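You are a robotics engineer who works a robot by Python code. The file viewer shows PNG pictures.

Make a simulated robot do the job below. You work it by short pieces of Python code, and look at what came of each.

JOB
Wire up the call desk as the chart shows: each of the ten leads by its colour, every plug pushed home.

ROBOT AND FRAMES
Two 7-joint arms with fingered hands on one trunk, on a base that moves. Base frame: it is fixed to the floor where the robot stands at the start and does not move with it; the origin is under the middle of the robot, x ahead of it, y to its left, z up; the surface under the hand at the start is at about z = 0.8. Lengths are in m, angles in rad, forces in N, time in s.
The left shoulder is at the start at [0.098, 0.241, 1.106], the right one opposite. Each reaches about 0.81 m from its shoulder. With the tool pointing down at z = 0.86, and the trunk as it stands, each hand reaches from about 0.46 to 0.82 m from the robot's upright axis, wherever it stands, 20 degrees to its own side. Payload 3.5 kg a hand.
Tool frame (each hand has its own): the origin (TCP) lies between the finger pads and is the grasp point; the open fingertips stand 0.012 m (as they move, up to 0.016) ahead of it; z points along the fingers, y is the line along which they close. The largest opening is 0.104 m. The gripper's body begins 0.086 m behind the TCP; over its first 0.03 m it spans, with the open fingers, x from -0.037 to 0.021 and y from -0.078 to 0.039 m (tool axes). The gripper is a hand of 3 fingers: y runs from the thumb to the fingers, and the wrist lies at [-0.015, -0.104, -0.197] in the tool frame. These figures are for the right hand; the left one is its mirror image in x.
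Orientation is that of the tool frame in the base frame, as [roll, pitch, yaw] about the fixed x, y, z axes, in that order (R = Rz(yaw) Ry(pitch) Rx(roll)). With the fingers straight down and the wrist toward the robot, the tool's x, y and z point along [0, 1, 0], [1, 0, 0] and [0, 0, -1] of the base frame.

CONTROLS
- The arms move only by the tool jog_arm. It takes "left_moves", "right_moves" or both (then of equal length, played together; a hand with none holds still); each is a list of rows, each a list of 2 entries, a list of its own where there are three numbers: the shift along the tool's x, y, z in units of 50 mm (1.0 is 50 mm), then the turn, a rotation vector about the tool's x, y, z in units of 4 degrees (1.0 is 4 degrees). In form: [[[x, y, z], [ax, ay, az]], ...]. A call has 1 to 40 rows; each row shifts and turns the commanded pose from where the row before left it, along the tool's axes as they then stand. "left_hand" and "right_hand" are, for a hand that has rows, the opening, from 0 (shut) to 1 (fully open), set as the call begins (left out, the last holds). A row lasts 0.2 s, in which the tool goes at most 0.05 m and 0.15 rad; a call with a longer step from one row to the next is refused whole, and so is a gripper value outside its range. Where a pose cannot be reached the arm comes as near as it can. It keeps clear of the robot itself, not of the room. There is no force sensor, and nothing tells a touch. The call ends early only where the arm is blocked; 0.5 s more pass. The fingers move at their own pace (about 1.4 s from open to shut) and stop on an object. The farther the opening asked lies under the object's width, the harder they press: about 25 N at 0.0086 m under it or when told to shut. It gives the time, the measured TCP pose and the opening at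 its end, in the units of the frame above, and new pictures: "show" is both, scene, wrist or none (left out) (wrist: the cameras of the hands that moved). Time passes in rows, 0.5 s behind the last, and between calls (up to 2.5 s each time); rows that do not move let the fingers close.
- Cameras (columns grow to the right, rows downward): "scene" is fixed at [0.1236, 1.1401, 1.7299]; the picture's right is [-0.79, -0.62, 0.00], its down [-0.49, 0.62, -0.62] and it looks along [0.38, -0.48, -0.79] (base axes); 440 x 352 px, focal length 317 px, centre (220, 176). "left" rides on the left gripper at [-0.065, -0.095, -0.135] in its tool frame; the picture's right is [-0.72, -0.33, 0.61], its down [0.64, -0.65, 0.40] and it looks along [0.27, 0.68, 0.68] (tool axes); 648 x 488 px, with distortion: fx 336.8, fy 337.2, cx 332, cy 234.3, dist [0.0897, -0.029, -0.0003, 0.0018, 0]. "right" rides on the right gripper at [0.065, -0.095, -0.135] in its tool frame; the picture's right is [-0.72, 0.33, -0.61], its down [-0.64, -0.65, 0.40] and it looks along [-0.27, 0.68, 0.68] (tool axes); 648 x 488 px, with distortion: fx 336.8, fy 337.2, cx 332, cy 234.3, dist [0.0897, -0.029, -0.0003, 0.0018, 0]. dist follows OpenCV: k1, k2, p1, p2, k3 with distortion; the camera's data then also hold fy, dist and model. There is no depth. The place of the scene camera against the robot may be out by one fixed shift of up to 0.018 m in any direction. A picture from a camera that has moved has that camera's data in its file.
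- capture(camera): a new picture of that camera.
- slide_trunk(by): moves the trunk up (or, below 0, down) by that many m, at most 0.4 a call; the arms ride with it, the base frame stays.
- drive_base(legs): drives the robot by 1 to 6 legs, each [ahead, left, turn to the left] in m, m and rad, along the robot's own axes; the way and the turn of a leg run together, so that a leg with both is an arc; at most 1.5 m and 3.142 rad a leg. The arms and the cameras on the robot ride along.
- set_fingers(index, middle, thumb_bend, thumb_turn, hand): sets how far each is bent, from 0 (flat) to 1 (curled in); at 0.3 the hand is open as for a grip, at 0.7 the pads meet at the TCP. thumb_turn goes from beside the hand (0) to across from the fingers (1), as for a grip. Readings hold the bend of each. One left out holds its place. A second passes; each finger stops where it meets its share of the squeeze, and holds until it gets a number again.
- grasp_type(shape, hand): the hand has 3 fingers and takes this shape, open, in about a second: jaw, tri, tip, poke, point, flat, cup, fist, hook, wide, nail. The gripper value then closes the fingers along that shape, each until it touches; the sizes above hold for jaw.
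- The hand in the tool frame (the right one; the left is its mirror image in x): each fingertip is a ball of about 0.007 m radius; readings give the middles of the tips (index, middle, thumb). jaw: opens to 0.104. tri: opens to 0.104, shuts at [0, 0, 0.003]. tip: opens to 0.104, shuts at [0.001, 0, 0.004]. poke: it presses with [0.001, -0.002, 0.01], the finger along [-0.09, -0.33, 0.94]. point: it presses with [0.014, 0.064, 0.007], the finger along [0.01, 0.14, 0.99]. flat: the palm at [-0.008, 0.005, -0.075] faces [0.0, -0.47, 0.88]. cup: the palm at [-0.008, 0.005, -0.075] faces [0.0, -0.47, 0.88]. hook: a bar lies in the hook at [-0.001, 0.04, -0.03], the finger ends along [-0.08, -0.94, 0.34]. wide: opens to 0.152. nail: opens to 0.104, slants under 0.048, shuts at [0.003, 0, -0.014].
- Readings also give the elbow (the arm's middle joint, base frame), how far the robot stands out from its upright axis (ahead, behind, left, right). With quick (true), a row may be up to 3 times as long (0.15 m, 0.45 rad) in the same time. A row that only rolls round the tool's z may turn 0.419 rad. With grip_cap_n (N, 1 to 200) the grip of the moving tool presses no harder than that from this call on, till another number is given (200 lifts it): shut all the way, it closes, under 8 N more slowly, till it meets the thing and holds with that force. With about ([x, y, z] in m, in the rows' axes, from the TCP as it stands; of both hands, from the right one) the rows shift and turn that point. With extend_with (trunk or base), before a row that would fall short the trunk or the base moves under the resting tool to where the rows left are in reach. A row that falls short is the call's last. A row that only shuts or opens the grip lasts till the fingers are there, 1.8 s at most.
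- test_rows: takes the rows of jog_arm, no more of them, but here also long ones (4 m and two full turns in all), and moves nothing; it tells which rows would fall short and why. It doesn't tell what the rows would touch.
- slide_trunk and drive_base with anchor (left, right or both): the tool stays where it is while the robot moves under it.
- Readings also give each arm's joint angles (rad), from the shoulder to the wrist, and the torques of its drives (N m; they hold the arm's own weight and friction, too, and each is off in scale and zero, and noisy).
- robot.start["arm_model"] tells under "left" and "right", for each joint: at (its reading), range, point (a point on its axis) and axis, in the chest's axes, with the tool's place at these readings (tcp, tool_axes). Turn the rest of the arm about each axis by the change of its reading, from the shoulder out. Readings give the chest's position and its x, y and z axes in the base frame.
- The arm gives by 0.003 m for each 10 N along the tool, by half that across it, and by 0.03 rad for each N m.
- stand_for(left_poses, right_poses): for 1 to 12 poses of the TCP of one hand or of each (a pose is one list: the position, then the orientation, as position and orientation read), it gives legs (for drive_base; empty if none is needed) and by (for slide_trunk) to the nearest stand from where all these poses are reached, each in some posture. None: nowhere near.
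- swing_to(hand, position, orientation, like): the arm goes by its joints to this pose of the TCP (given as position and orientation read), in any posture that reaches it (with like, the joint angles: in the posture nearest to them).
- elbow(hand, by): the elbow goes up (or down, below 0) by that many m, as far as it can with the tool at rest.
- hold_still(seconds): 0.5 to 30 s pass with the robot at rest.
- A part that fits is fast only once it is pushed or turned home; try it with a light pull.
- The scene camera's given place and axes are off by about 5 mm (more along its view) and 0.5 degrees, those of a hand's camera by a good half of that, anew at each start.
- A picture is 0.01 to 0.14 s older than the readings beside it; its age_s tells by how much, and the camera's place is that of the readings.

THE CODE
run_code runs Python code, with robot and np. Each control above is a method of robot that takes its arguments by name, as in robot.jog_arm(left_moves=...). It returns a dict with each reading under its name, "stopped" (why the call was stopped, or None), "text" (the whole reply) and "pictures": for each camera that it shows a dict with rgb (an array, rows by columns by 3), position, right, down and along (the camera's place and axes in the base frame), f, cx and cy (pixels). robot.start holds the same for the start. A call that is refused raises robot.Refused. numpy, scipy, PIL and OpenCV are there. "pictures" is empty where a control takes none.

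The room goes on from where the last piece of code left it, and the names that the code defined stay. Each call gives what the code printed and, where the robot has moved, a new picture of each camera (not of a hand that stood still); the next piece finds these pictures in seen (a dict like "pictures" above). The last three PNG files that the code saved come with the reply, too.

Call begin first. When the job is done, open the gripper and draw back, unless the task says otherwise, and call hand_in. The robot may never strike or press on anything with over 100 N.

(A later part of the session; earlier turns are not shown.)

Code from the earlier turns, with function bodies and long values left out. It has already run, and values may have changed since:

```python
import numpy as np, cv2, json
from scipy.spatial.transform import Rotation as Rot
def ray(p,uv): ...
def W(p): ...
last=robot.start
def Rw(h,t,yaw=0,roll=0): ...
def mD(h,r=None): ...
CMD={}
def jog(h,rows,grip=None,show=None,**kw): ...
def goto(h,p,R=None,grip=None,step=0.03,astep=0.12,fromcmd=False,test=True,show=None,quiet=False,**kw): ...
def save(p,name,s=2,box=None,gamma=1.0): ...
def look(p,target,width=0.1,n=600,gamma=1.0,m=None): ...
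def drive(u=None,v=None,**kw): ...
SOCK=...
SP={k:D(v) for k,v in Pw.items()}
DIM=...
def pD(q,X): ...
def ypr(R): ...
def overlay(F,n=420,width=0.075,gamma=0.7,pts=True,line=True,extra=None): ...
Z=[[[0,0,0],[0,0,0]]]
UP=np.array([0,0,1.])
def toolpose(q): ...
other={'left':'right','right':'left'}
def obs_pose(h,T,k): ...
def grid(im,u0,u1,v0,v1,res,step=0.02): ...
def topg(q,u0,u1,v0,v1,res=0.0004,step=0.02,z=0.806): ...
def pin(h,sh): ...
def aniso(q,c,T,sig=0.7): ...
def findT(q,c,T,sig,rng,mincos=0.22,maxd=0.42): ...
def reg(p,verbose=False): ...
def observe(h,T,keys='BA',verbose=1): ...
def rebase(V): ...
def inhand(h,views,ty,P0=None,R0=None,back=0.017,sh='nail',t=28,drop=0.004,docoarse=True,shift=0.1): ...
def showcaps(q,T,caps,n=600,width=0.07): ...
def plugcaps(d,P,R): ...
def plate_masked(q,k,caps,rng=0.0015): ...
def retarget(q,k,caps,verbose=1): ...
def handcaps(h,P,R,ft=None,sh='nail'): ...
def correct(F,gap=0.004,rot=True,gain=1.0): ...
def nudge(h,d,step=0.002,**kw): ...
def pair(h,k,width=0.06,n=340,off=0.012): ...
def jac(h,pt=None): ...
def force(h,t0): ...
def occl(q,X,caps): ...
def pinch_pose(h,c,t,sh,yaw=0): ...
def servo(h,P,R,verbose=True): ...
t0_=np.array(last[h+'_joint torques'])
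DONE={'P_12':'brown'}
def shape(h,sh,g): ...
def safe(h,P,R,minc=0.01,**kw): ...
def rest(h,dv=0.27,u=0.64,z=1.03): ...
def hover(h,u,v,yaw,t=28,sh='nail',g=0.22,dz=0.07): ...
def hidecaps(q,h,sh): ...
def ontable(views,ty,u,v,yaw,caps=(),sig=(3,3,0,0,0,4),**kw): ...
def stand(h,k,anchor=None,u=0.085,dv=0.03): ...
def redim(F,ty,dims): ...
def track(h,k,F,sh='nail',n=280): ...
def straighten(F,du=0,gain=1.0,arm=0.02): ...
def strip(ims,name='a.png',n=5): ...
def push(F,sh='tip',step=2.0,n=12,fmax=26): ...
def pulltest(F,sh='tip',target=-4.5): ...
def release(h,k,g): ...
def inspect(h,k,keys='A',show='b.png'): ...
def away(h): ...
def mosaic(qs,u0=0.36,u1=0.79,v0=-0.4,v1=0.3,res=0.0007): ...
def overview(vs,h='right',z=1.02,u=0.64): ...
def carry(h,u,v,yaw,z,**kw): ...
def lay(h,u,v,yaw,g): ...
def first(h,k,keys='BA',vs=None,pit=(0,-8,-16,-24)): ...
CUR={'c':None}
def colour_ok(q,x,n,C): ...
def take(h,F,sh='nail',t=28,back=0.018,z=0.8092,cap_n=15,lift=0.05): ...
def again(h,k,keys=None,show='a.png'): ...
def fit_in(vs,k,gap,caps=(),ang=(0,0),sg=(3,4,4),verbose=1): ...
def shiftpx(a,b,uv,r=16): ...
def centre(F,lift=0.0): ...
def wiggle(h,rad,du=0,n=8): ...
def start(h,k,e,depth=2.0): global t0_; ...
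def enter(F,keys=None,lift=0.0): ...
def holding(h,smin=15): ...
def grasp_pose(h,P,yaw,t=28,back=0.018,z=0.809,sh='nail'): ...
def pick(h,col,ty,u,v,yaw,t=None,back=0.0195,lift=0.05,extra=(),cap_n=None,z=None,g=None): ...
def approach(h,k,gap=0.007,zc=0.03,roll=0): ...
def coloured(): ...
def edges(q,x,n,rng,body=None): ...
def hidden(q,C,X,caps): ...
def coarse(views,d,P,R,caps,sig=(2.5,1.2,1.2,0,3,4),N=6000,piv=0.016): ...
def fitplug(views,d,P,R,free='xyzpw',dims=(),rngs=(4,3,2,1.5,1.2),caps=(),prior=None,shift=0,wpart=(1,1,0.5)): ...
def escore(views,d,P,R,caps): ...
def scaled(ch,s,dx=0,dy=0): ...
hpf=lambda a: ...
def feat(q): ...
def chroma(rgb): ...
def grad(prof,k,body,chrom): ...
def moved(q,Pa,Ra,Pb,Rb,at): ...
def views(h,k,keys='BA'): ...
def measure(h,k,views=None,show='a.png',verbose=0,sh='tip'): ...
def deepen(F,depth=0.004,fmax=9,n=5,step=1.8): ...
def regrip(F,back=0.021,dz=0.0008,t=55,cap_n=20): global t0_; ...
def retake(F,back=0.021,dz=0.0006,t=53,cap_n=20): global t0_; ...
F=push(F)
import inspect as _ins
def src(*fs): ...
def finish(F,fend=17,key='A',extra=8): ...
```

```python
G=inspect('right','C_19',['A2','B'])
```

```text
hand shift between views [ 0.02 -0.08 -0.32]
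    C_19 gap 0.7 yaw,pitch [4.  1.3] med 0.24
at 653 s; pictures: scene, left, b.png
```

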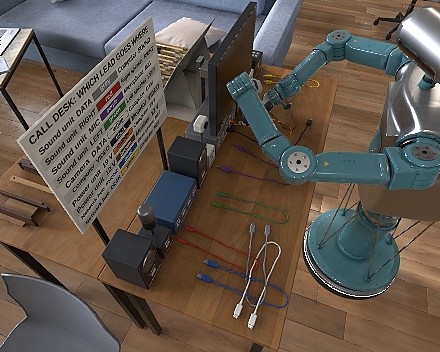

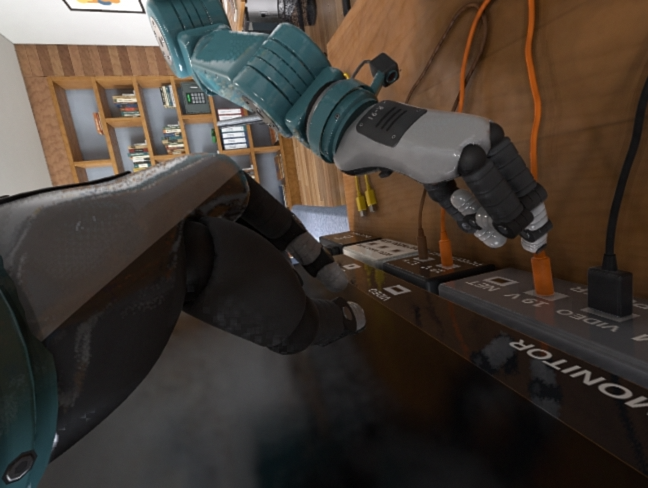

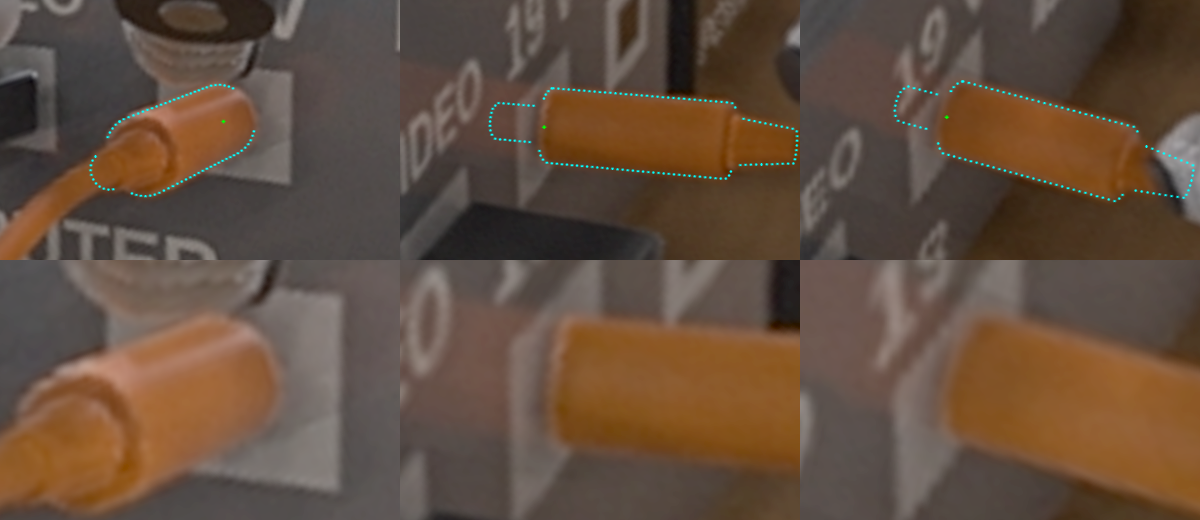

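```python
h='right';k='C_19'
safe('left',*obs_pose('left',SP[k]-[0.007,0,0],'A2'))
G['h']=h
c=G['P']-G['R'][:,0]*0.021+[0,0,0.0006]; P,R=pinch_pose(h,c,53,'tip',3.)
safe(h,P+UP*0.014,R,step=0.01)
F=retake(G); F=push(F)
```

```text
gap 0.5 ang [-1.  -1.4] F [-2.4 -0.   1.4] give 0.0 pinch [-21.6  -0.9   0.9] sep 20.7 x [0.8 0.4] med 0.11
 gap 0.5 ang [-1.1 -1.5] F [3.1 0.3 1. ] give 1.4 pinch [-21.1  -1.1   0.8] sep 19.9 x [1.  0.4] med 0.11
 gap 0.5 ang [-1.3 -0.7] F [ 2.4 -0.6  2.1] give 2.3 pinch [-21.1  -0.6   0. ] sep 19.1 x [1.  2.2] med 0.09
at 662 s; pictures: scene, right, left, a.png
```

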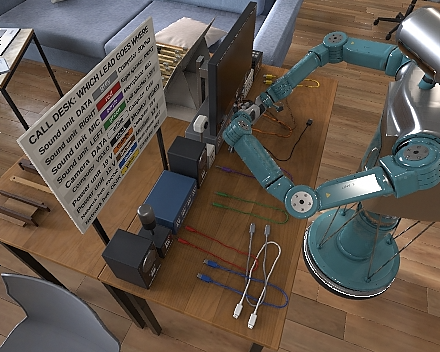

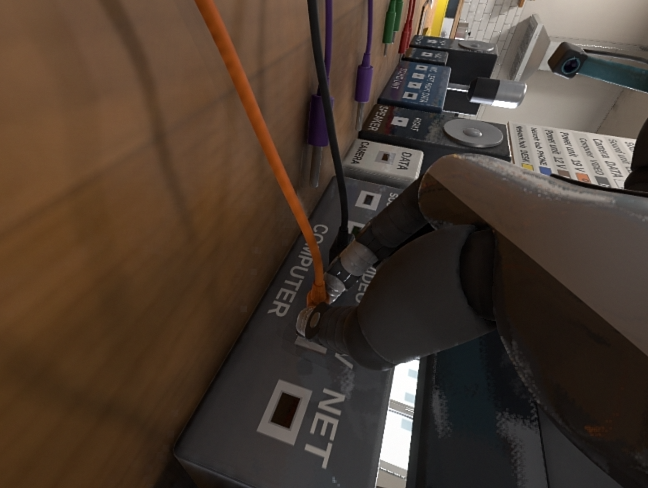

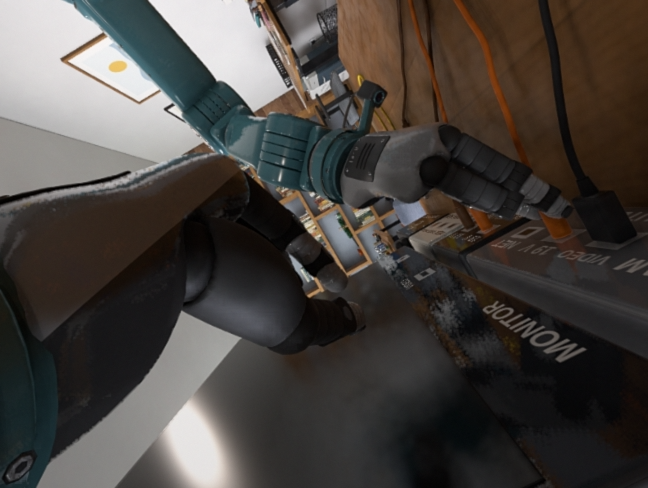

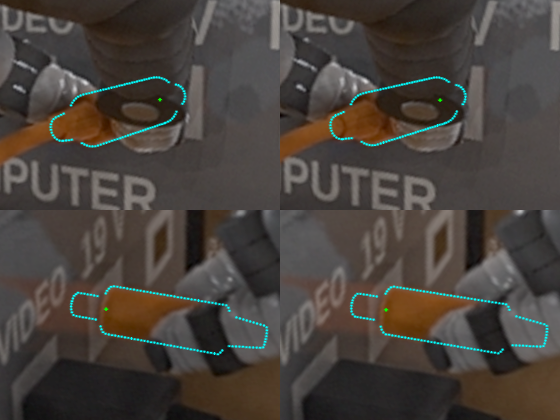

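```python
def seat(F,fend=16,n=6,step=1.5):
    h,k=F['h'],F['k']
    for i in range(n):
        if F['f'][0]>fend or abs(F['pinch'][2])>5.5 or F['pinch'][0]>-12: break
        straighten(F,step,0.6); F=track(h,k,F,'tip')
    return F
def letgo(F,key='A',extra=7):
    h,k=F['h'],F['k']
    nudge(h,[-max(0,F['f'][0]-4)*0.25,0,0]); F=track(h,k,F,'tip'); release(h,k,(F['d']['w']+extra)/104)
    return inspect(h,k,[key])
F=seat(F); G=letgo(F,'A2')
```

```text
gap 0.6 ang [-2.1  0.1] F [ 5.  -0.4  1.7] give 3.6 pinch [-21.   -0.3   0.1] sep 20.2 x [1.2 2.2] med 0.13
 gap 0.3 ang [-2.  -0.7] F [ 6.7 -1.   1.8] give 4.6 pinch [-20.7  -0.2   0.2] sep 20.2 x [1.2 2.2] med 0.13
 gap -0.0 ang [-1.2  0.4] F [10.3 -0.2  1.8] give 5.4 pinch [-20.2  -0.6   0.1] sep 18.9 x [1.1 2.5] med 0.12
 gap -0.1 ang [-1.7  0.3] F [14.2  1.7  0.7] give 6.5 pinch [-19.5  -1.2   0.6] sep 20.2 x [1.1 1.4] med 0.14
 gap -0.1 ang [-2.1  0.3] F [13.1 -0.2  1.8] give 7.8 pinch [-19.5  -1.4   0.3] sep 20.1 x [1.1 2.2] med 0.17
 gap 0.0 ang [-2.1  0.3] F [17.2  1.3 -0.1] give 8.8 pinch [-18.9  -1.4   0.3] sep 20.1 x [1.1 2.2] med 0.11
 gap -0.0 ang [-0.8  0.2] F [ 9.9 -2.   2.2] give 5.8 pinch [-20.1  -1.1   0.8] sep 21.2 x [1.5 2.2] med 0.17
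    C_19 gap 0.1 yaw,pitch [0.3 0.1] med 0.21
at 671 s; pictures: scene, right, b.png
```

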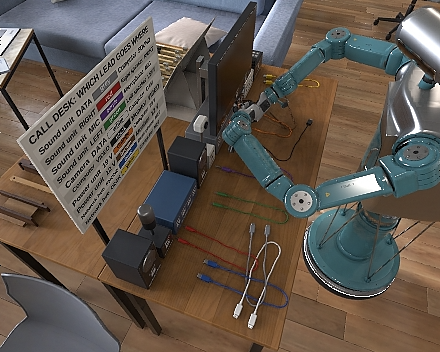

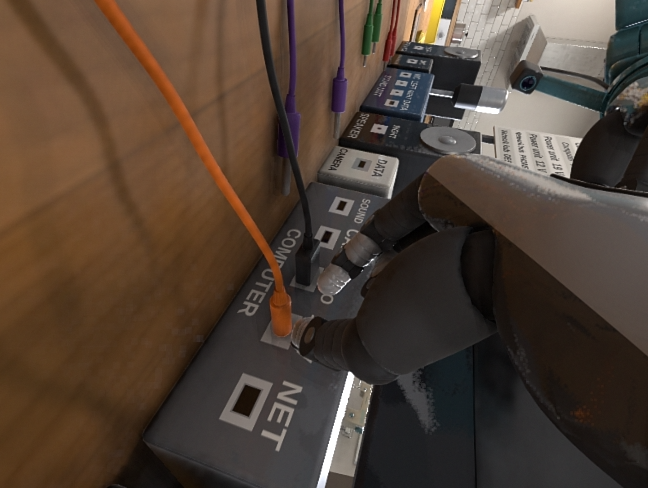

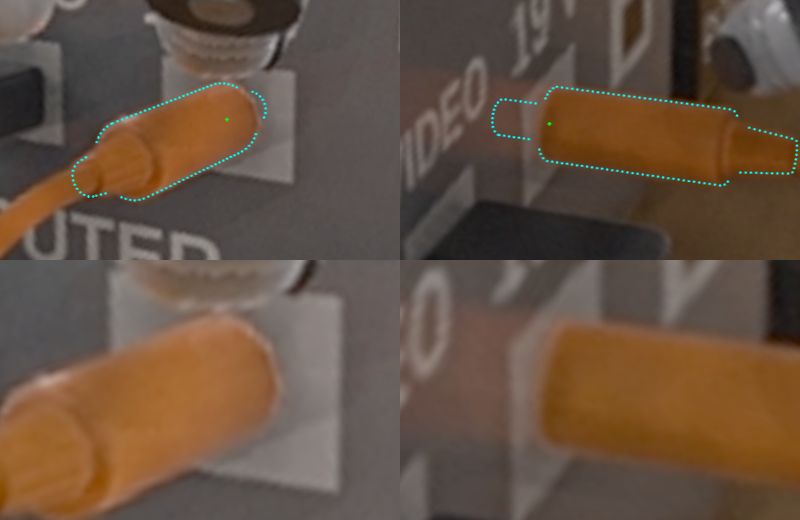

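```python
DONE['C_19']='orange'
def viewpos(h,k):
    P,R=pinch_pose(h,SP[k]+[-0.048,0,0.028],50,'tip',0); return P,R
def check(h,k,col,keys=('A',)):
    CUR['c']=col; o=other[h]; sg=1 if o=='left' else -1
    Po,Ro=obs_pose(o,SP[k]-[0.007,0,0],keys[0]); P,R=viewpos(h,k)
    if sg*(P[1]-mD(h)[0][1])>0: safe(o,Po,Ro); safe(h,P,R)
    else: safe(h,P,R); safe(o,Po,Ro)
    return inspect(h,k,list(keys))
G=check('right','C_VIDEO','black',('A','B'))
```

```text
hand shift between views [-0.08  0.11 -0.03]
    C_VIDEO gap 1.5 yaw,pitch [-2.  -0.3] med 0.15
at 676 s; pictures: scene, right, left, b.png
```

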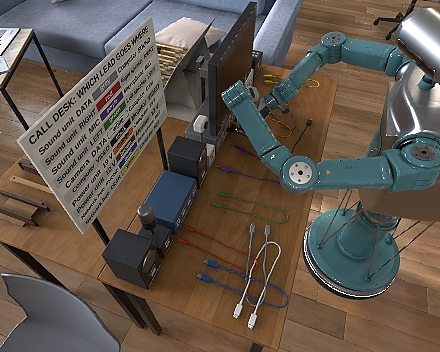

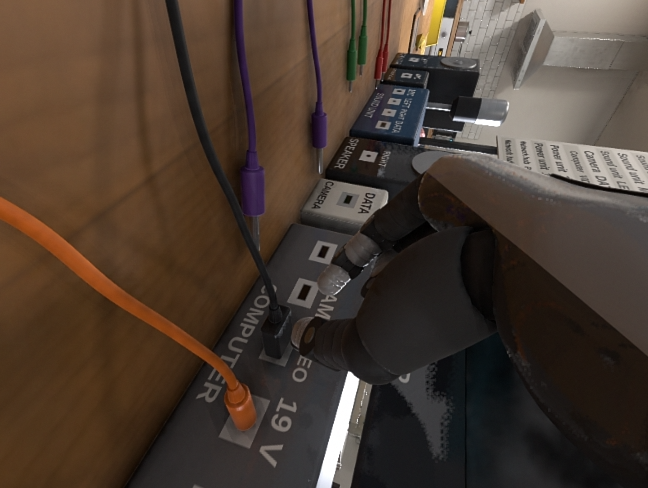

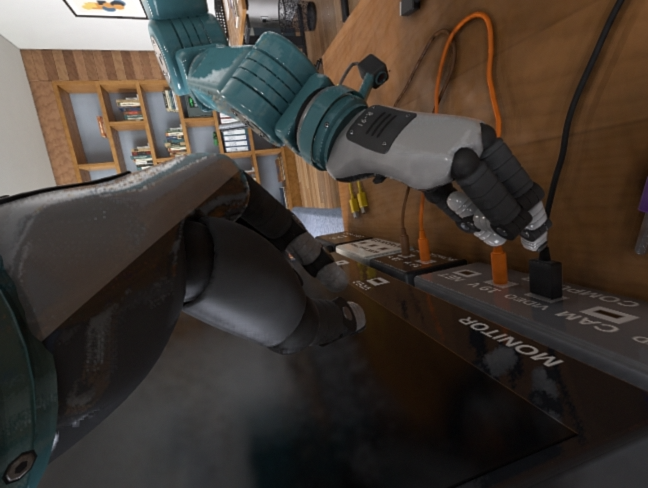

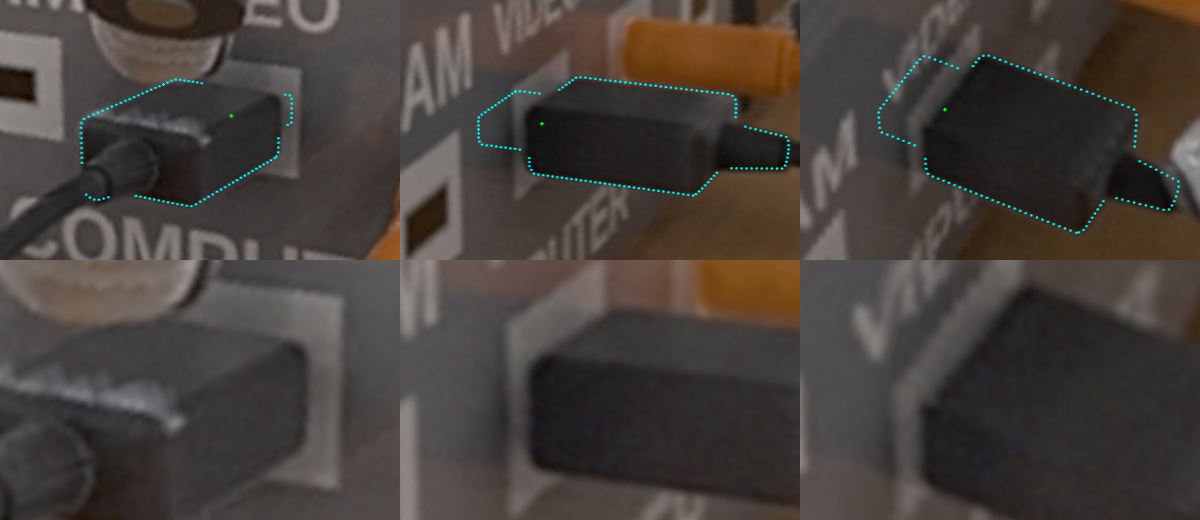

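```python
def reseat(h,k,G,key='A',t=None,cap_n=None):
    rnd=G['d']['round']; t=t or (53 if rnd else 48); back=0.021 if rnd else 0.0195
    safe(other[h],*obs_pose(other[h],SP[k]-[0.007,0,0],key))
    G['h']=h; G['k']=k; jog(h,Z,(G['d']['w']+5.5)/104)
    c=G['P']-G['R'][:,0]*back+[0,0,0.0006]; P,R=pinch_pose(h,c,t,'tip',float(G['ang'][0]))
    safe(h,P+UP*0.016,R,step=0.01)
    F=retake(G,back=back,t=t,cap_n=cap_n or (20 if rnd else 200)); return F
F=reseat('right','C_VIDEO',G); F=seat(F,20,8); save(F['im'],'a.png',1)
```

```text
gap 1.5 ang [-0.2 -0.2] F [-1.9  0.3  0.4] give -1.3 pinch [-20.4  -0.7   0.3] sep 27.3 x [2.3 0. ] med 0.14
 gap 1.5 ang [ 0.7 -0.2] F [-1.4  0.4  0.2] give 0.1 pinch [-20.2  -1.   -0. ] sep 26.9 x [2.5 0. ] med 0.12
 gap 0.8 ang [ 0.5 -0.8] F [ 5.5  3.3 -1.3] give 0.9 pinch [-20.8  -2.4   0.5] sep 28.2 x [2.5 0.7] med 0.15
 gap 1.6 ang [-1.5  0.2] F [ 9.6  4.4 -1.8] give 1.9 pinch [-19.5  -1.7  -0.3] sep 27.8 x [2.5 2. ] med 0.13
 gap 1.5 ang [-1.9  0.3] F [ 8.9  2.4 -0.4] give 3.3 pinch [-19.5  -1.7  -0.2] sep 27.8 x [2.5 2. ] med 0.15
 gap 1.4 ang [-1.1 -0.4] F [14.3  4.8 -2.7] give 4.1 pinch [-18.9  -1.6  -0.1] sep 27.8 x [2.5 2. ] med 0.12
 gap 1.4 ang [-0.6 -0.3] F [17.9  5.5 -3.3] give 5.3 pinch [-18.9  -1.7  -0.1] sep 28.3 x [2.5 2.8] med 0.12
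 gap 1.2 ang [-2.  -0.9] F [17.4  3.8 -2.3] give 6.7 pinch [-19.   -1.8  -0. ] sep 28.3 x [2.5 2.8] med 0.12
 gap 1.2 ang [-2.1 -1.6] F [19.8  5.3 -2.9] give 7.6 pinch [-18.5  -1.9   0.1] sep 28.3 x [2.5 2.8] med 0.10
at 687 s; pictures: scene, right, left, a.png
```

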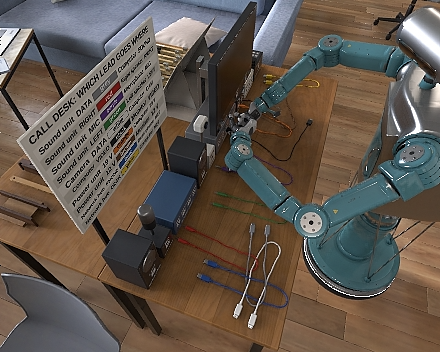

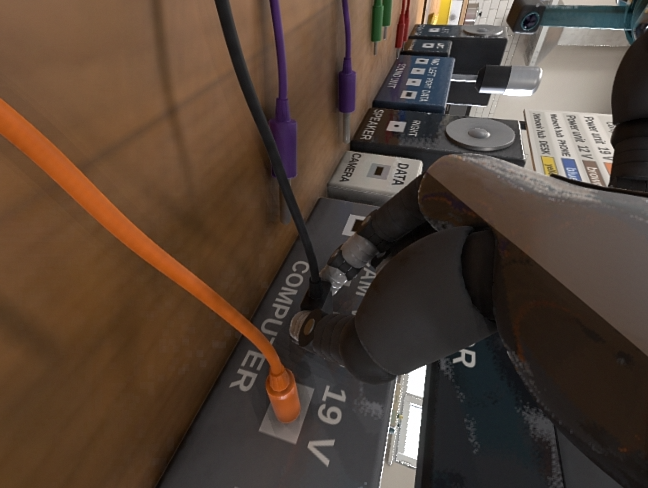

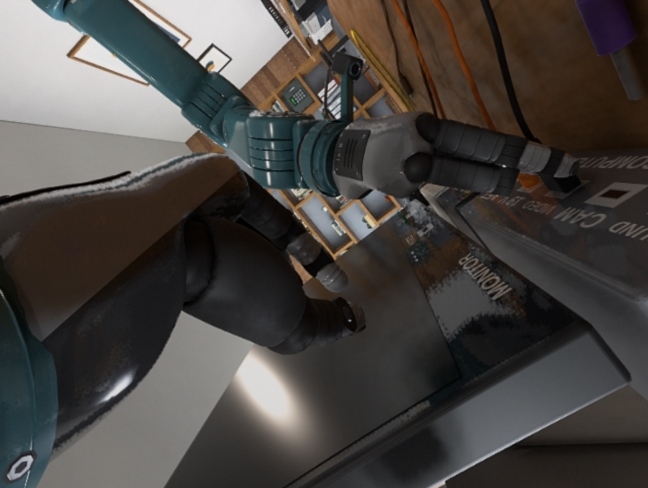

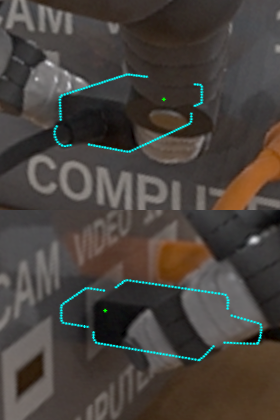

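```python
h='right';k='C_VIDEO'
nudge(h,[0,-1.5,0],step=0.001); F=track(h,k,F,'tip')
wiggle(h,0.8,1.0); F=track(h,k,F,'tip')
F=seat(F,26,3)
G=letgo(F,'A'); G=inspect(h,k,['A','B'])
G2=fitplug(G['views'],DIM['hdmi'],G['P'],G['R'],free='xyzrpw',dims=('L','w','h'),caps=G['caps'],rngs=(2,1.5,1.2,1.2),shift=0.1); print(G2['d'],(SP[k]-G2['P'])*1000,ypr(G2['R']))
```

```text
gap 1.1 ang [-2.7 -2.5] F [16.8  1.3 -2.1] give 6.8 pinch [-18.3  -1.1   0.8] sep 29.2 x [1.7 4. ] med 0.13
 gap 0.8 ang [-1.3 -2.1] F [19.4  2.7 -2. ] give 7.5 pinch [-18.1  -1.8   0.4] sep 26.8 x [2.2 3.2] med 0.15
 gap 0.8 ang [-0.7 -1.8] F [21.5  2.5 -1.1] give 8.4 pinch [-17.5  -1.7   0.5] sep 26.8 x [2.2 3.2] med 0.12
 gap 0.8 ang [-1.1 -1.5] F [22.9  3.2 -1.7] give 8.9 pinch [-16.3  -2.    0.7] sep 27.1 x [2.2 3.5] med 0.16
 gap 1.1 ang [-0.2 -1.1] F [19.5  1.4  0.4] give 8.4 pinch [-14.1  -1.6   1. ] sep 27.1 x [2.2 3.5] med 0.21
 gap 0.7 ang [-0.8 -2. ] F [12.2 -2.   1.1] give 5.3 pinch [-15.3  -0.4   0.7] sep 27.4 x [1.7 4.6] med 0.20
    C_VIDEO gap 1.2 yaw,pitch [-0.7 -0.1] med 0.17
hand shift between views [-0.    0.25 -0.2 ]
    C_VIDEO gap 0.8 yaw,pitch [-0.3  0. ] med 0.16
{'round': False, 'L': np.float64(27.694132223711016), 'w': np.float64(19.11916168099144), 'h': np.float64(10.291114935101765), 'pl': 9.2, 'pw': 13.9, 'ph': 4.6, 's0': 7, 's1': 4.6, 'sl': 10} [-0.5142 -1.8211  0.6786] [ 0.4  0.7 -0.9]
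at 699 s; pictures: scene, right, left, b.png
```

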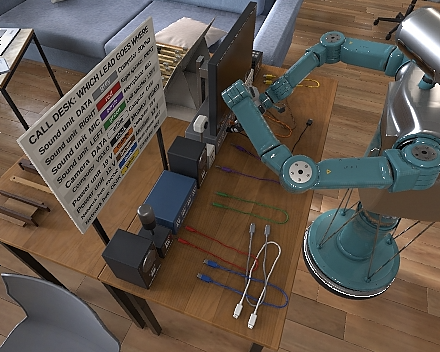

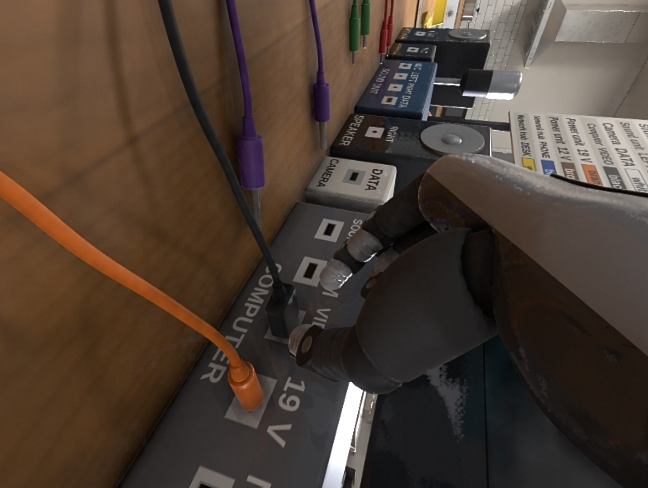

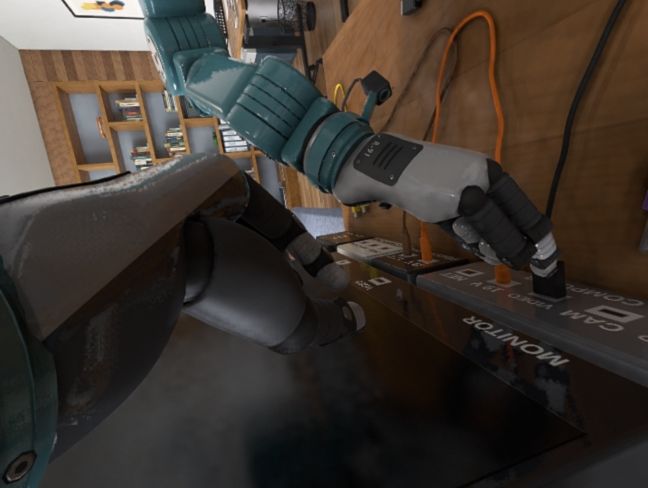

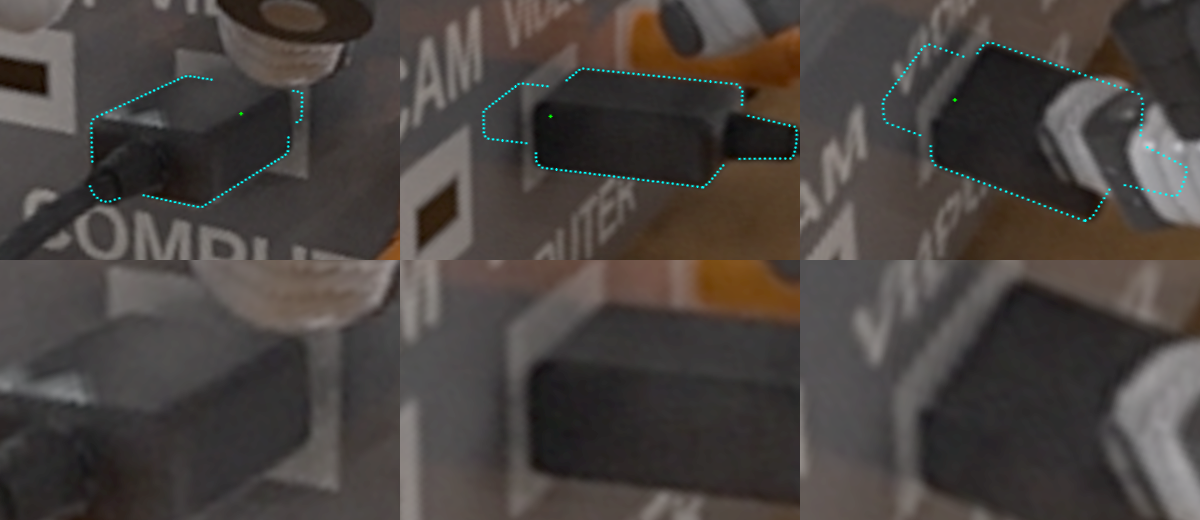

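```python
DIM['hdmi']['L']=27.3
away('right'); rest('left',0.2); drive(0.085,-0.02)
G=check('right','P_19','orange',('A2',)); GG={'P_19':G}
G=check('right','P_12','brown',('A2',)); GG['P_12']=G
```

```text
base [ 0.0881 -0.0197 -0.0047]
    P_19 gap 0.6 yaw,pitch [1.7 0.5] med 0.20
    P_12 gap 0.3 yaw,pitch [0.5 0.1] med 0.19
at 710 s; pictures: scene, right, left, b.png
```

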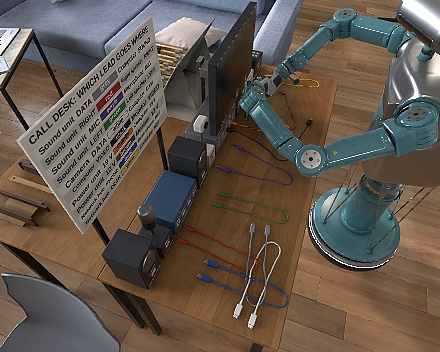

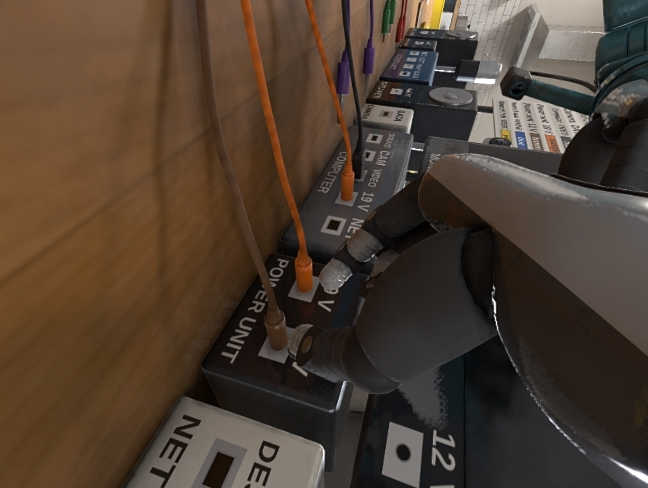

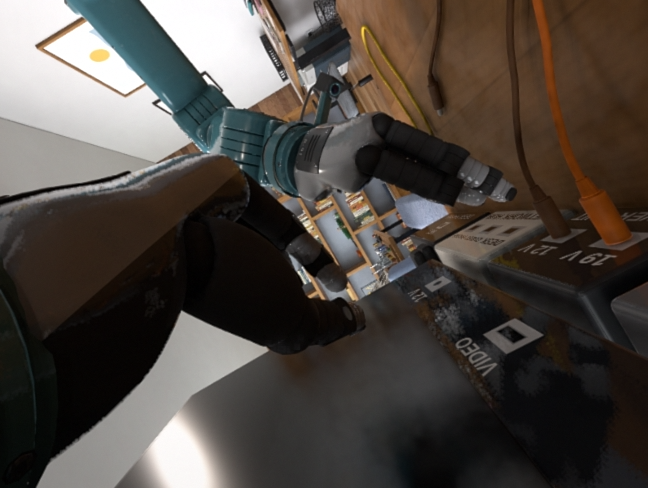

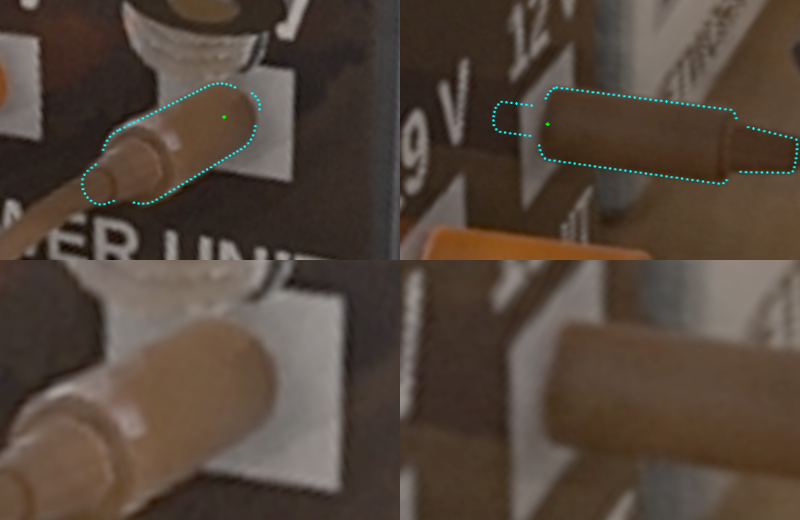

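```python
G=check('right','P_19','orange',('A2',)); F=reseat('right','P_19',G,'A2'); F=seat(F,16,8); G=letgo(F,'A2')
```

```text
P_19 gap 0.7 yaw,pitch [1.8 0.7] med 0.21
 gap 0.4 ang [1.  0.7] F [-1.7 -0.7  2.2] give -0.3 pinch [-20.8  -1.    0.9] sep 20.8 x [ 1.1 -0.4] med 0.10
 gap 0.3 ang [0.5 0.8] F [1.4 0.4 1.2] give 1.0 pinch [-20.7  -1.    0.9] sep 20.8 x [ 1.1 -0.4] med 0.11
 gap 0.2 ang [-1.3  0.1] F [ 5.9  2.7 -0.7] give 2.1 pinch [-20.6  -0.6   0.2] sep 19.7 x [1.1 1. ] med 0.15
 gap 0.3 ang [-1.1  1.3] F [7.1 0.7 1.1] give 3.0 pinch [-19.9  -0.6   0.3] sep 19.7 x [1.1 1. ] med 0.12
 gap 0.2 ang [-1.   0.8] F [ 9.2  1.9 -0.2] give 4.3 pinch [-19.8  -0.6   0.3] sep 19.7 x [1.1 1. ] med 0.11
 gap -0.0 ang [-1.7 -0.4] F [11.9  2.3 -0.5] give 5.3 pinch [-19.5  -0.6   0.4] sep 19.7 x [1.1 1. ] med 0.12
 gap 0.1 ang [-1.4 -0.5] F [15.4  3.1 -1.3] give 6.4 pinch [-19.5  -0.9  -0. ] sep 20.3 x [1.1 2.3] med 0.09
 gap -0.0 ang [-1.2 -0.5] F [15.4  2.2 -0.4] give 7.7 pinch [-18.9  -0.4   0.4] sep 19.9 x [1.1 0.8] med 0.12
 gap -0.0 ang [-0.6  0.3] F [19.5  3.4 -0.1] give 8.7 pinch [-17.9  -0.7   0. ] sep 18.8 x [1.  0.8] med 0.11
 gap -0.0 ang [-0.2  0.2] F [11.8 -0.2  1.6] give 5.3 pinch [-19.3  -1.2   0.3] sep 19.5 x [0.6 1.9] med 0.13
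    P_19 gap 0.3 yaw,pitch [-0.2  0.3] med 0.20
at 728 s; pictures: scene, right, left, b.png
```

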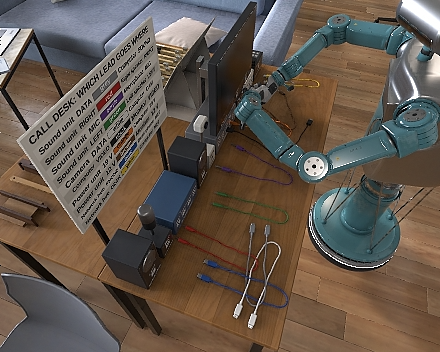

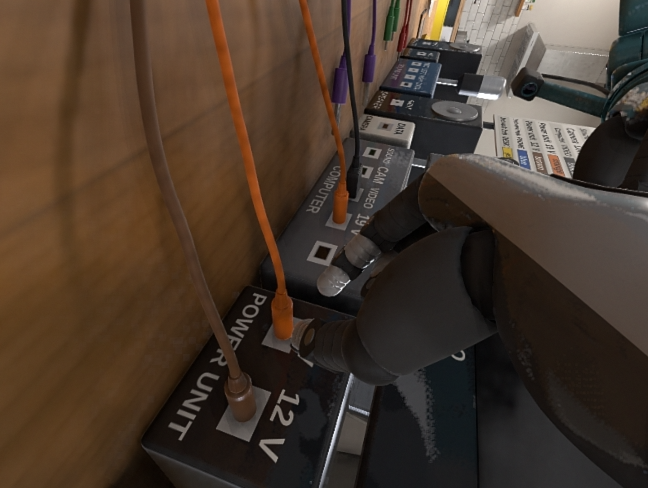

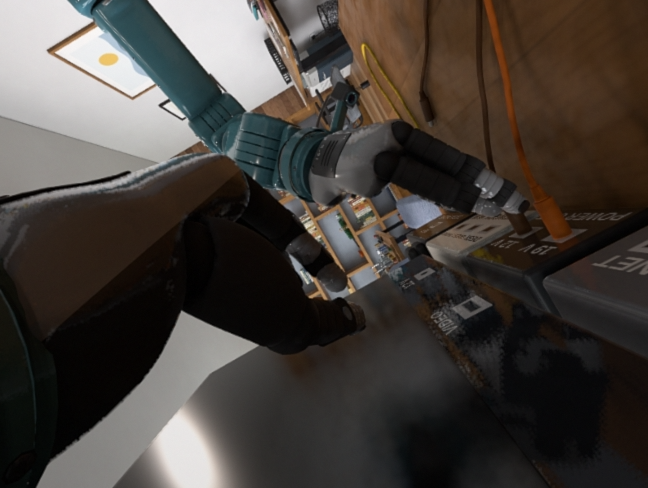

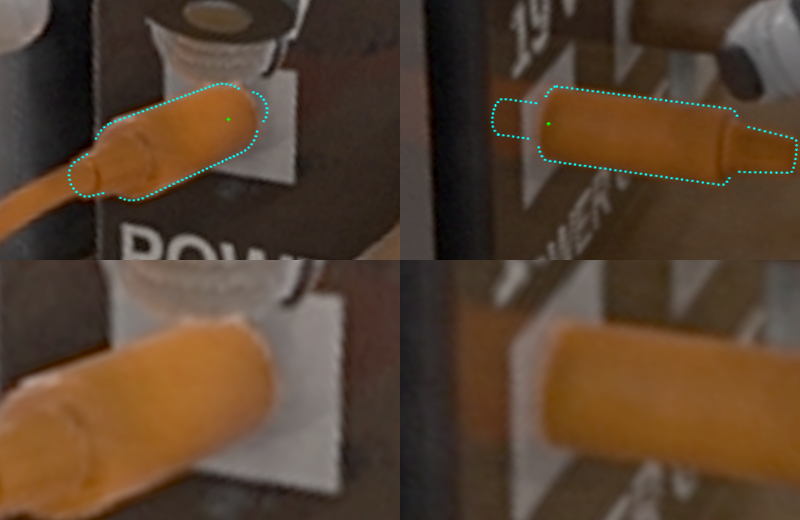

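```python
away('right'); rest('left',0.25); drive(0.085,-0.15)
qs=overview([-0.2,-0.38]); save(mosaic(qs,0.36,0.79,-0.42,0.15,0.0006),'a.png',1)
```

```text
base [ 0.0813 -0.1514  0.0053]
at 738 s; pictures: scene, right, left, a.png
```

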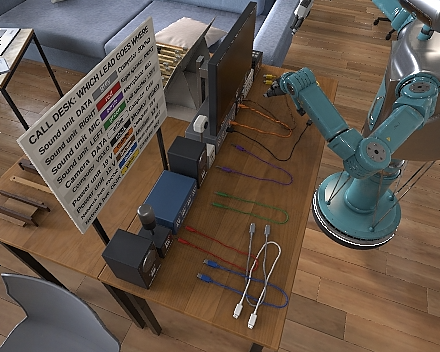

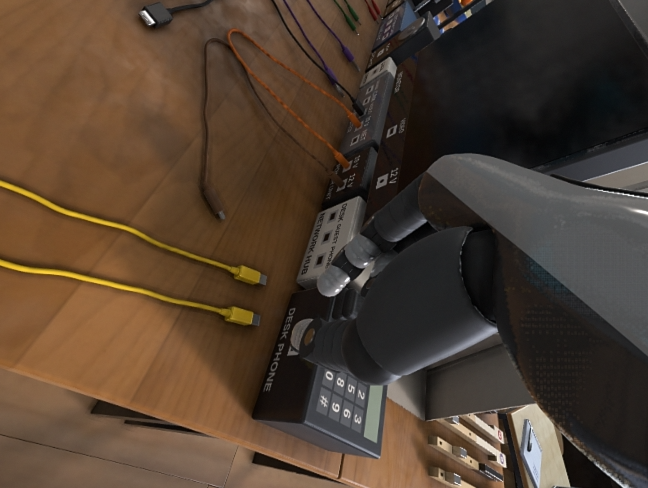

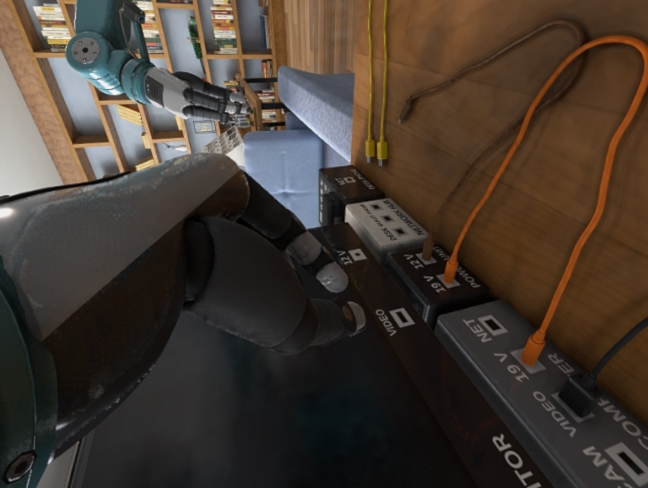

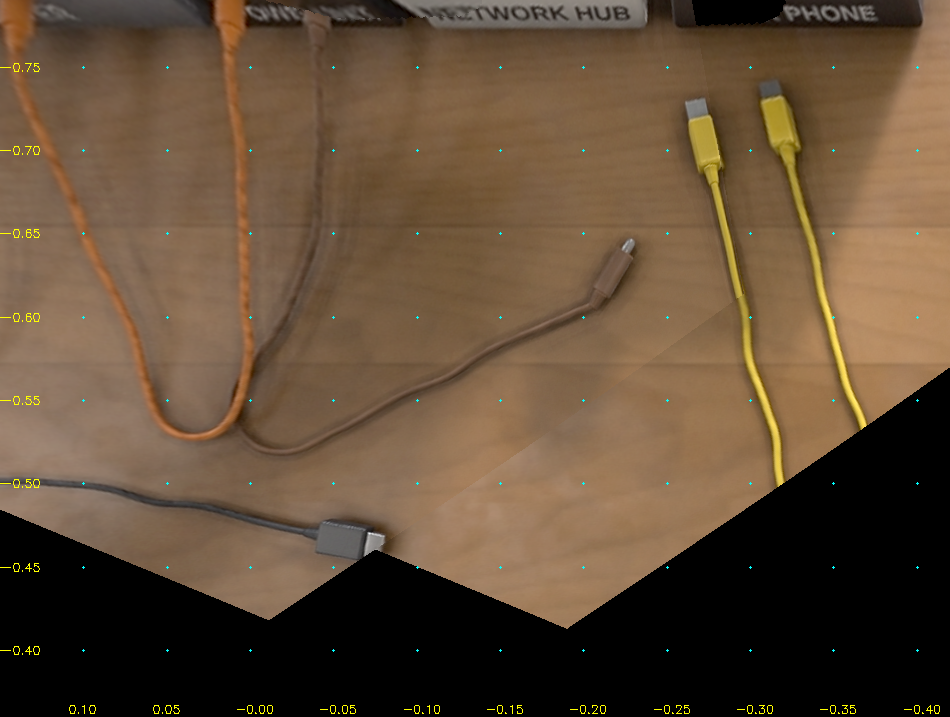

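```python
h='right';k='M_12'
safe(h,[0.64,-0.25,0.98],Rw(h,35,-10)); stand(h,k)
print(SOCK[k],SP[k])
safe('left',*obs_pose('left',SP[k]-[0.007,-0.03,0],'B'))
F=pick(h,'brown','dc12',0.640,-0.226,-30,extra=[])
approach(h,k,zc=0.0)
F=first(h,k,['B','A'],pit=(4,-2,-8))
```

```text
base [ 0.0865 -0.0734 -0.0057]
(-0.11, 0.92, 'dc12') [ 0.7747 -0.0999  0.9217]
dc12 [ 0.6387 -0.2253  0.8055] [-30.2   0.    0. ] [0.1  0.07 0.19] 0.14
tips z [0.8076 0.8079]
sep closed 21.8 lifted 22.2 [  0.8   9.5   3.9  -2.  -12.4   2.1]
hand shift between views [ 0.11  0.19 -0.04]
scores [(50, 1), (48, 1), (47, 1)]
tip [ 0.7668 -0.102   0.9215] ypr [-0.4  1.5  2.1] sd [0.08 0.12 0.08 0.22 0.35] pinch in plug [-18.9  -0.6   3.3] med 0.2
==> tip - socket (mm) [-7.93 -2.14 -0.12] n [15, 3, 6]
at 757 s; pictures: scene, right, left, c.png, a.png
```

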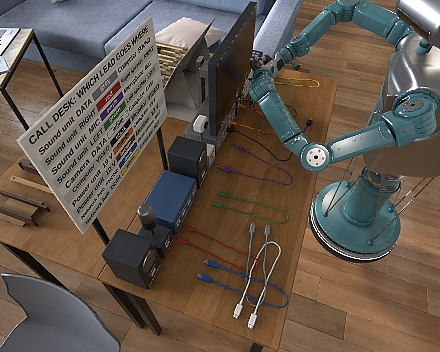

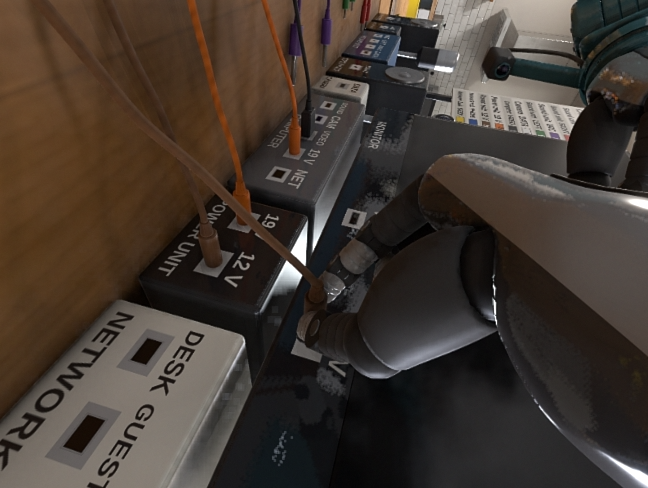

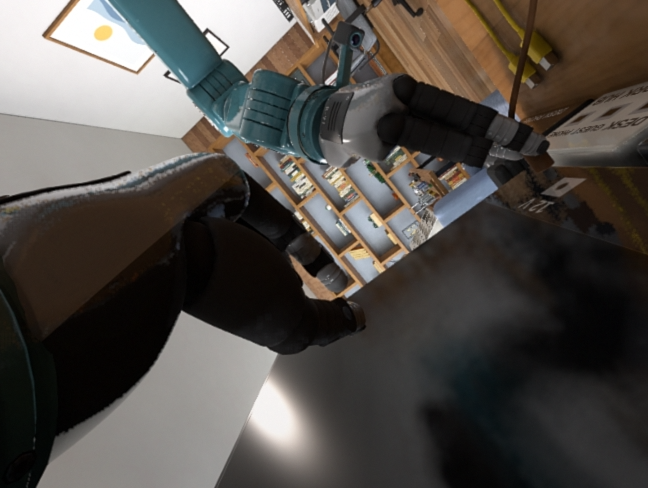

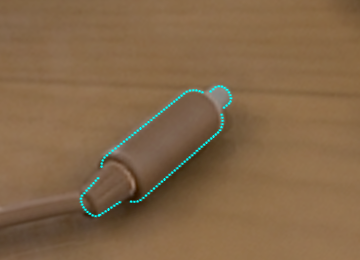

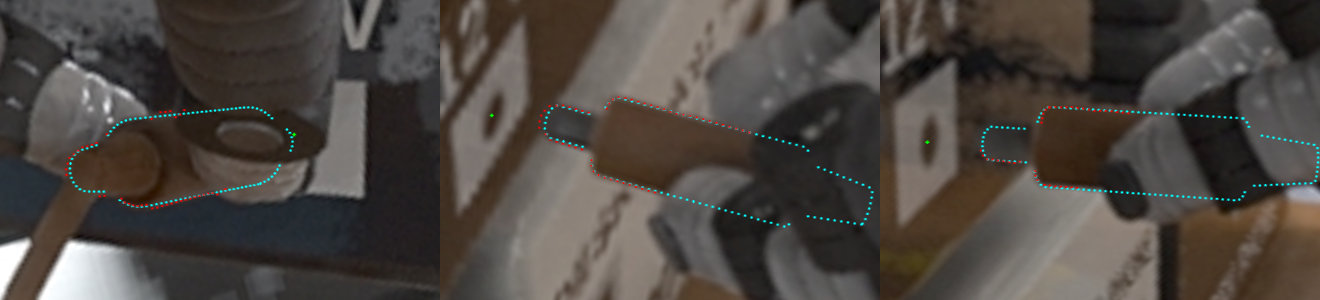

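```python
def retarget(q,k,caps,verbose=1):
    wide=q['n']<9
    d=plate_masked(q,k,caps,0.003 if wide else 0.0015)
    if verbose: print(' plate',q['h'],q['n'],None if d is None else (round(float(d[1]),2),(d[2]*1000).round(2),round(float(d[3]),2)))
    if d is None or d[1]<0.88 or np.linalg.norm(d[0]-pD(q,SP[k]))>(6 if wide else 2.5): return q
    o,v=ray(q,d[0]); X=W(SP[k]); r=dict(q); r['position']=q['position']+(X-(o+v*((X-o)@v))); return r
vs=F['views']; print([(q['names'],q['n'],(q['d']*1000).round(1)) for q in vs])
F=measure(h,k,vs,verbose=1)
```

```text
[(['C_NET', 'H_DESK', 'H_GUEST', 'M_VIDEO'], 15, array([-0.2, -1. ,  0.6,  0.5,  0.4,  0.5])), (['H_DESK', 'M_12'], 3, array([ 0.3, -0.7,  0.4,  0.8, -1.5, -1.3])), (['H_GUEST', 'H_PHONE', 'M_12'], 6, array([-0.1, -1.7, -1.1, -0.6,  0. , -1.1]))]
 plate right 15 (0.93, array([0.  , 0.  , 0.05]), 0.14)
 plate left 3 (0.98, array([ 0.  , -0.03, -0.02]), 1.0)
 plate left 6 (0.95, array([ 0.  , -0.02, -0.02]), 1.0)
tip [ 0.7668 -0.1014  0.922 ] ypr [1.6 0.1 2.2] sd [0.08 0.12 0.08 0.21 0.37] pinch in plug [-18.9  -0.3   3.5] med 0.17
==> tip - socket (mm) [-7.88 -1.53  0.34] n [15, 3, 6]
at 757 s; pictures: a.png
```

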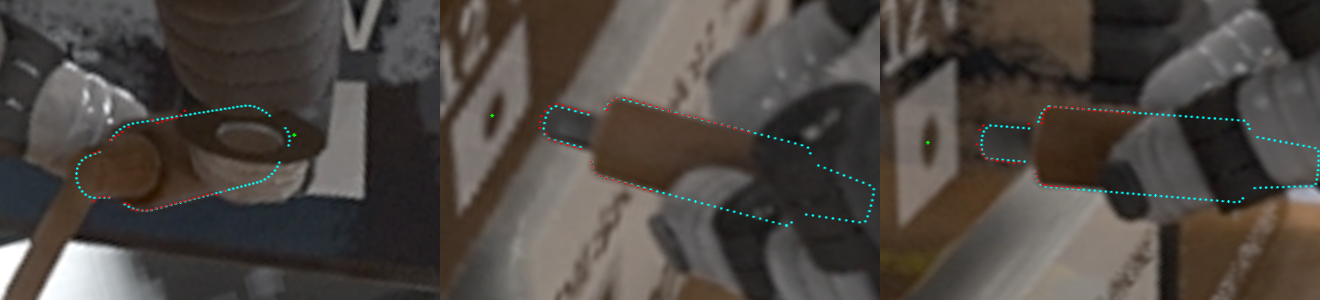

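```python
correct(F,0.0045); F=again(h,k,['B','A'],show='b.png')
for i in range(2): F=measure(h,k,F['views'],show='b.png')
```

```text
hand shift between views [ 0.06 -0.2   0.13]
tip [ 0.7691 -0.0985  0.9219] ypr [-0.1  0.1  2.1] sd [0.08 0.11 0.08 0.21 0.32] pinch in plug [-18.8  -1.5   2.9] med 0.17
==> tip - socket (mm) [-5.54  1.38  0.19] n [13, 2, 6]
tip [ 0.7692 -0.0985  0.9218] ypr [-0.   0.   2.1] sd [0.08 0.11 0.08 0.21 0.32] pinch in plug [-18.8  -1.5   2.9] med 0.16
==> tip - socket (mm) [-5.52  1.36  0.17] n [13, 2, 6]
tip [ 0.7692 -0.0985  0.9218] ypr [-0.  -0.   2.1] sd [0.08 0.11 0.08 0.22 0.32] pinch in plug [-18.8  -1.5   2.9] med 0.17
==> tip - socket (mm) [-5.53  1.36  0.18] n [13, 2, 6]
at 761 s; pictures: scene, right, b.png
```

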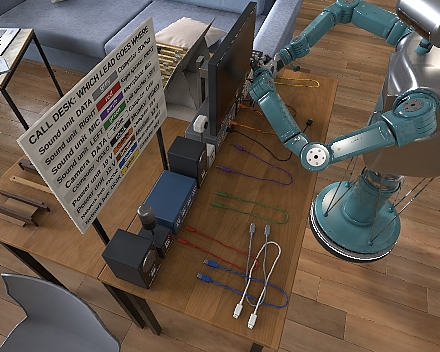

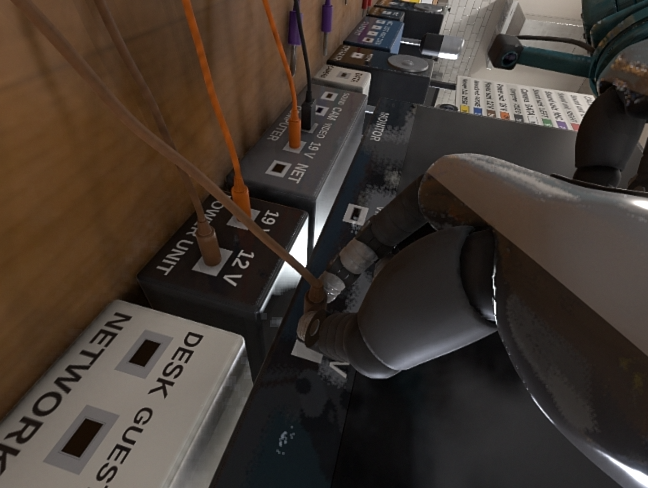

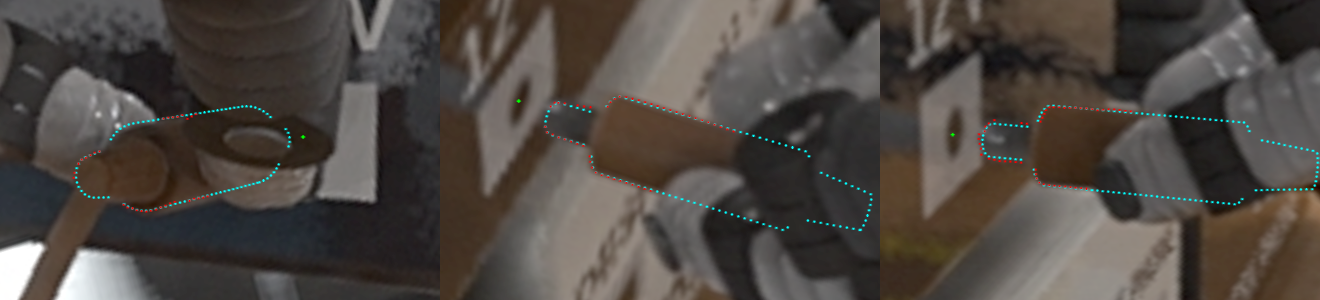

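```python
q=F['views'][0]; T=F['P']-[0.012,0,0]
a=look(q,T,0.045,600,0.55)['rgb']; b=look(vs[0],T-[0.002,0.002,0],0.045,600,0.55)['rgb']
o=overlay(dict(F,views=F['views'][:1]) ,600,0.045,gamma=0.55,extra=SP[k]) if 0 else None
save(np.hstack([a,b]),'a.png',1)
print(toolpose(vs[0])[0],toolpose(q)[0], (toolpose(q)[0]-toolpose(vs[0])[0])*1000, np.array(last[h+'_fingertips'])*1000)
```

```text
[ 0.7367 -0.1013  0.9269] [ 0.7392 -0.0987  0.926 ] [ 2.4806  2.5992 -0.8844] [[  0.8   9.5   3.9]
 [ -9.2  -2.9 -55.2]
 [ -2.  -12.4   2.1]]
at 761 s; pictures: a.png
```

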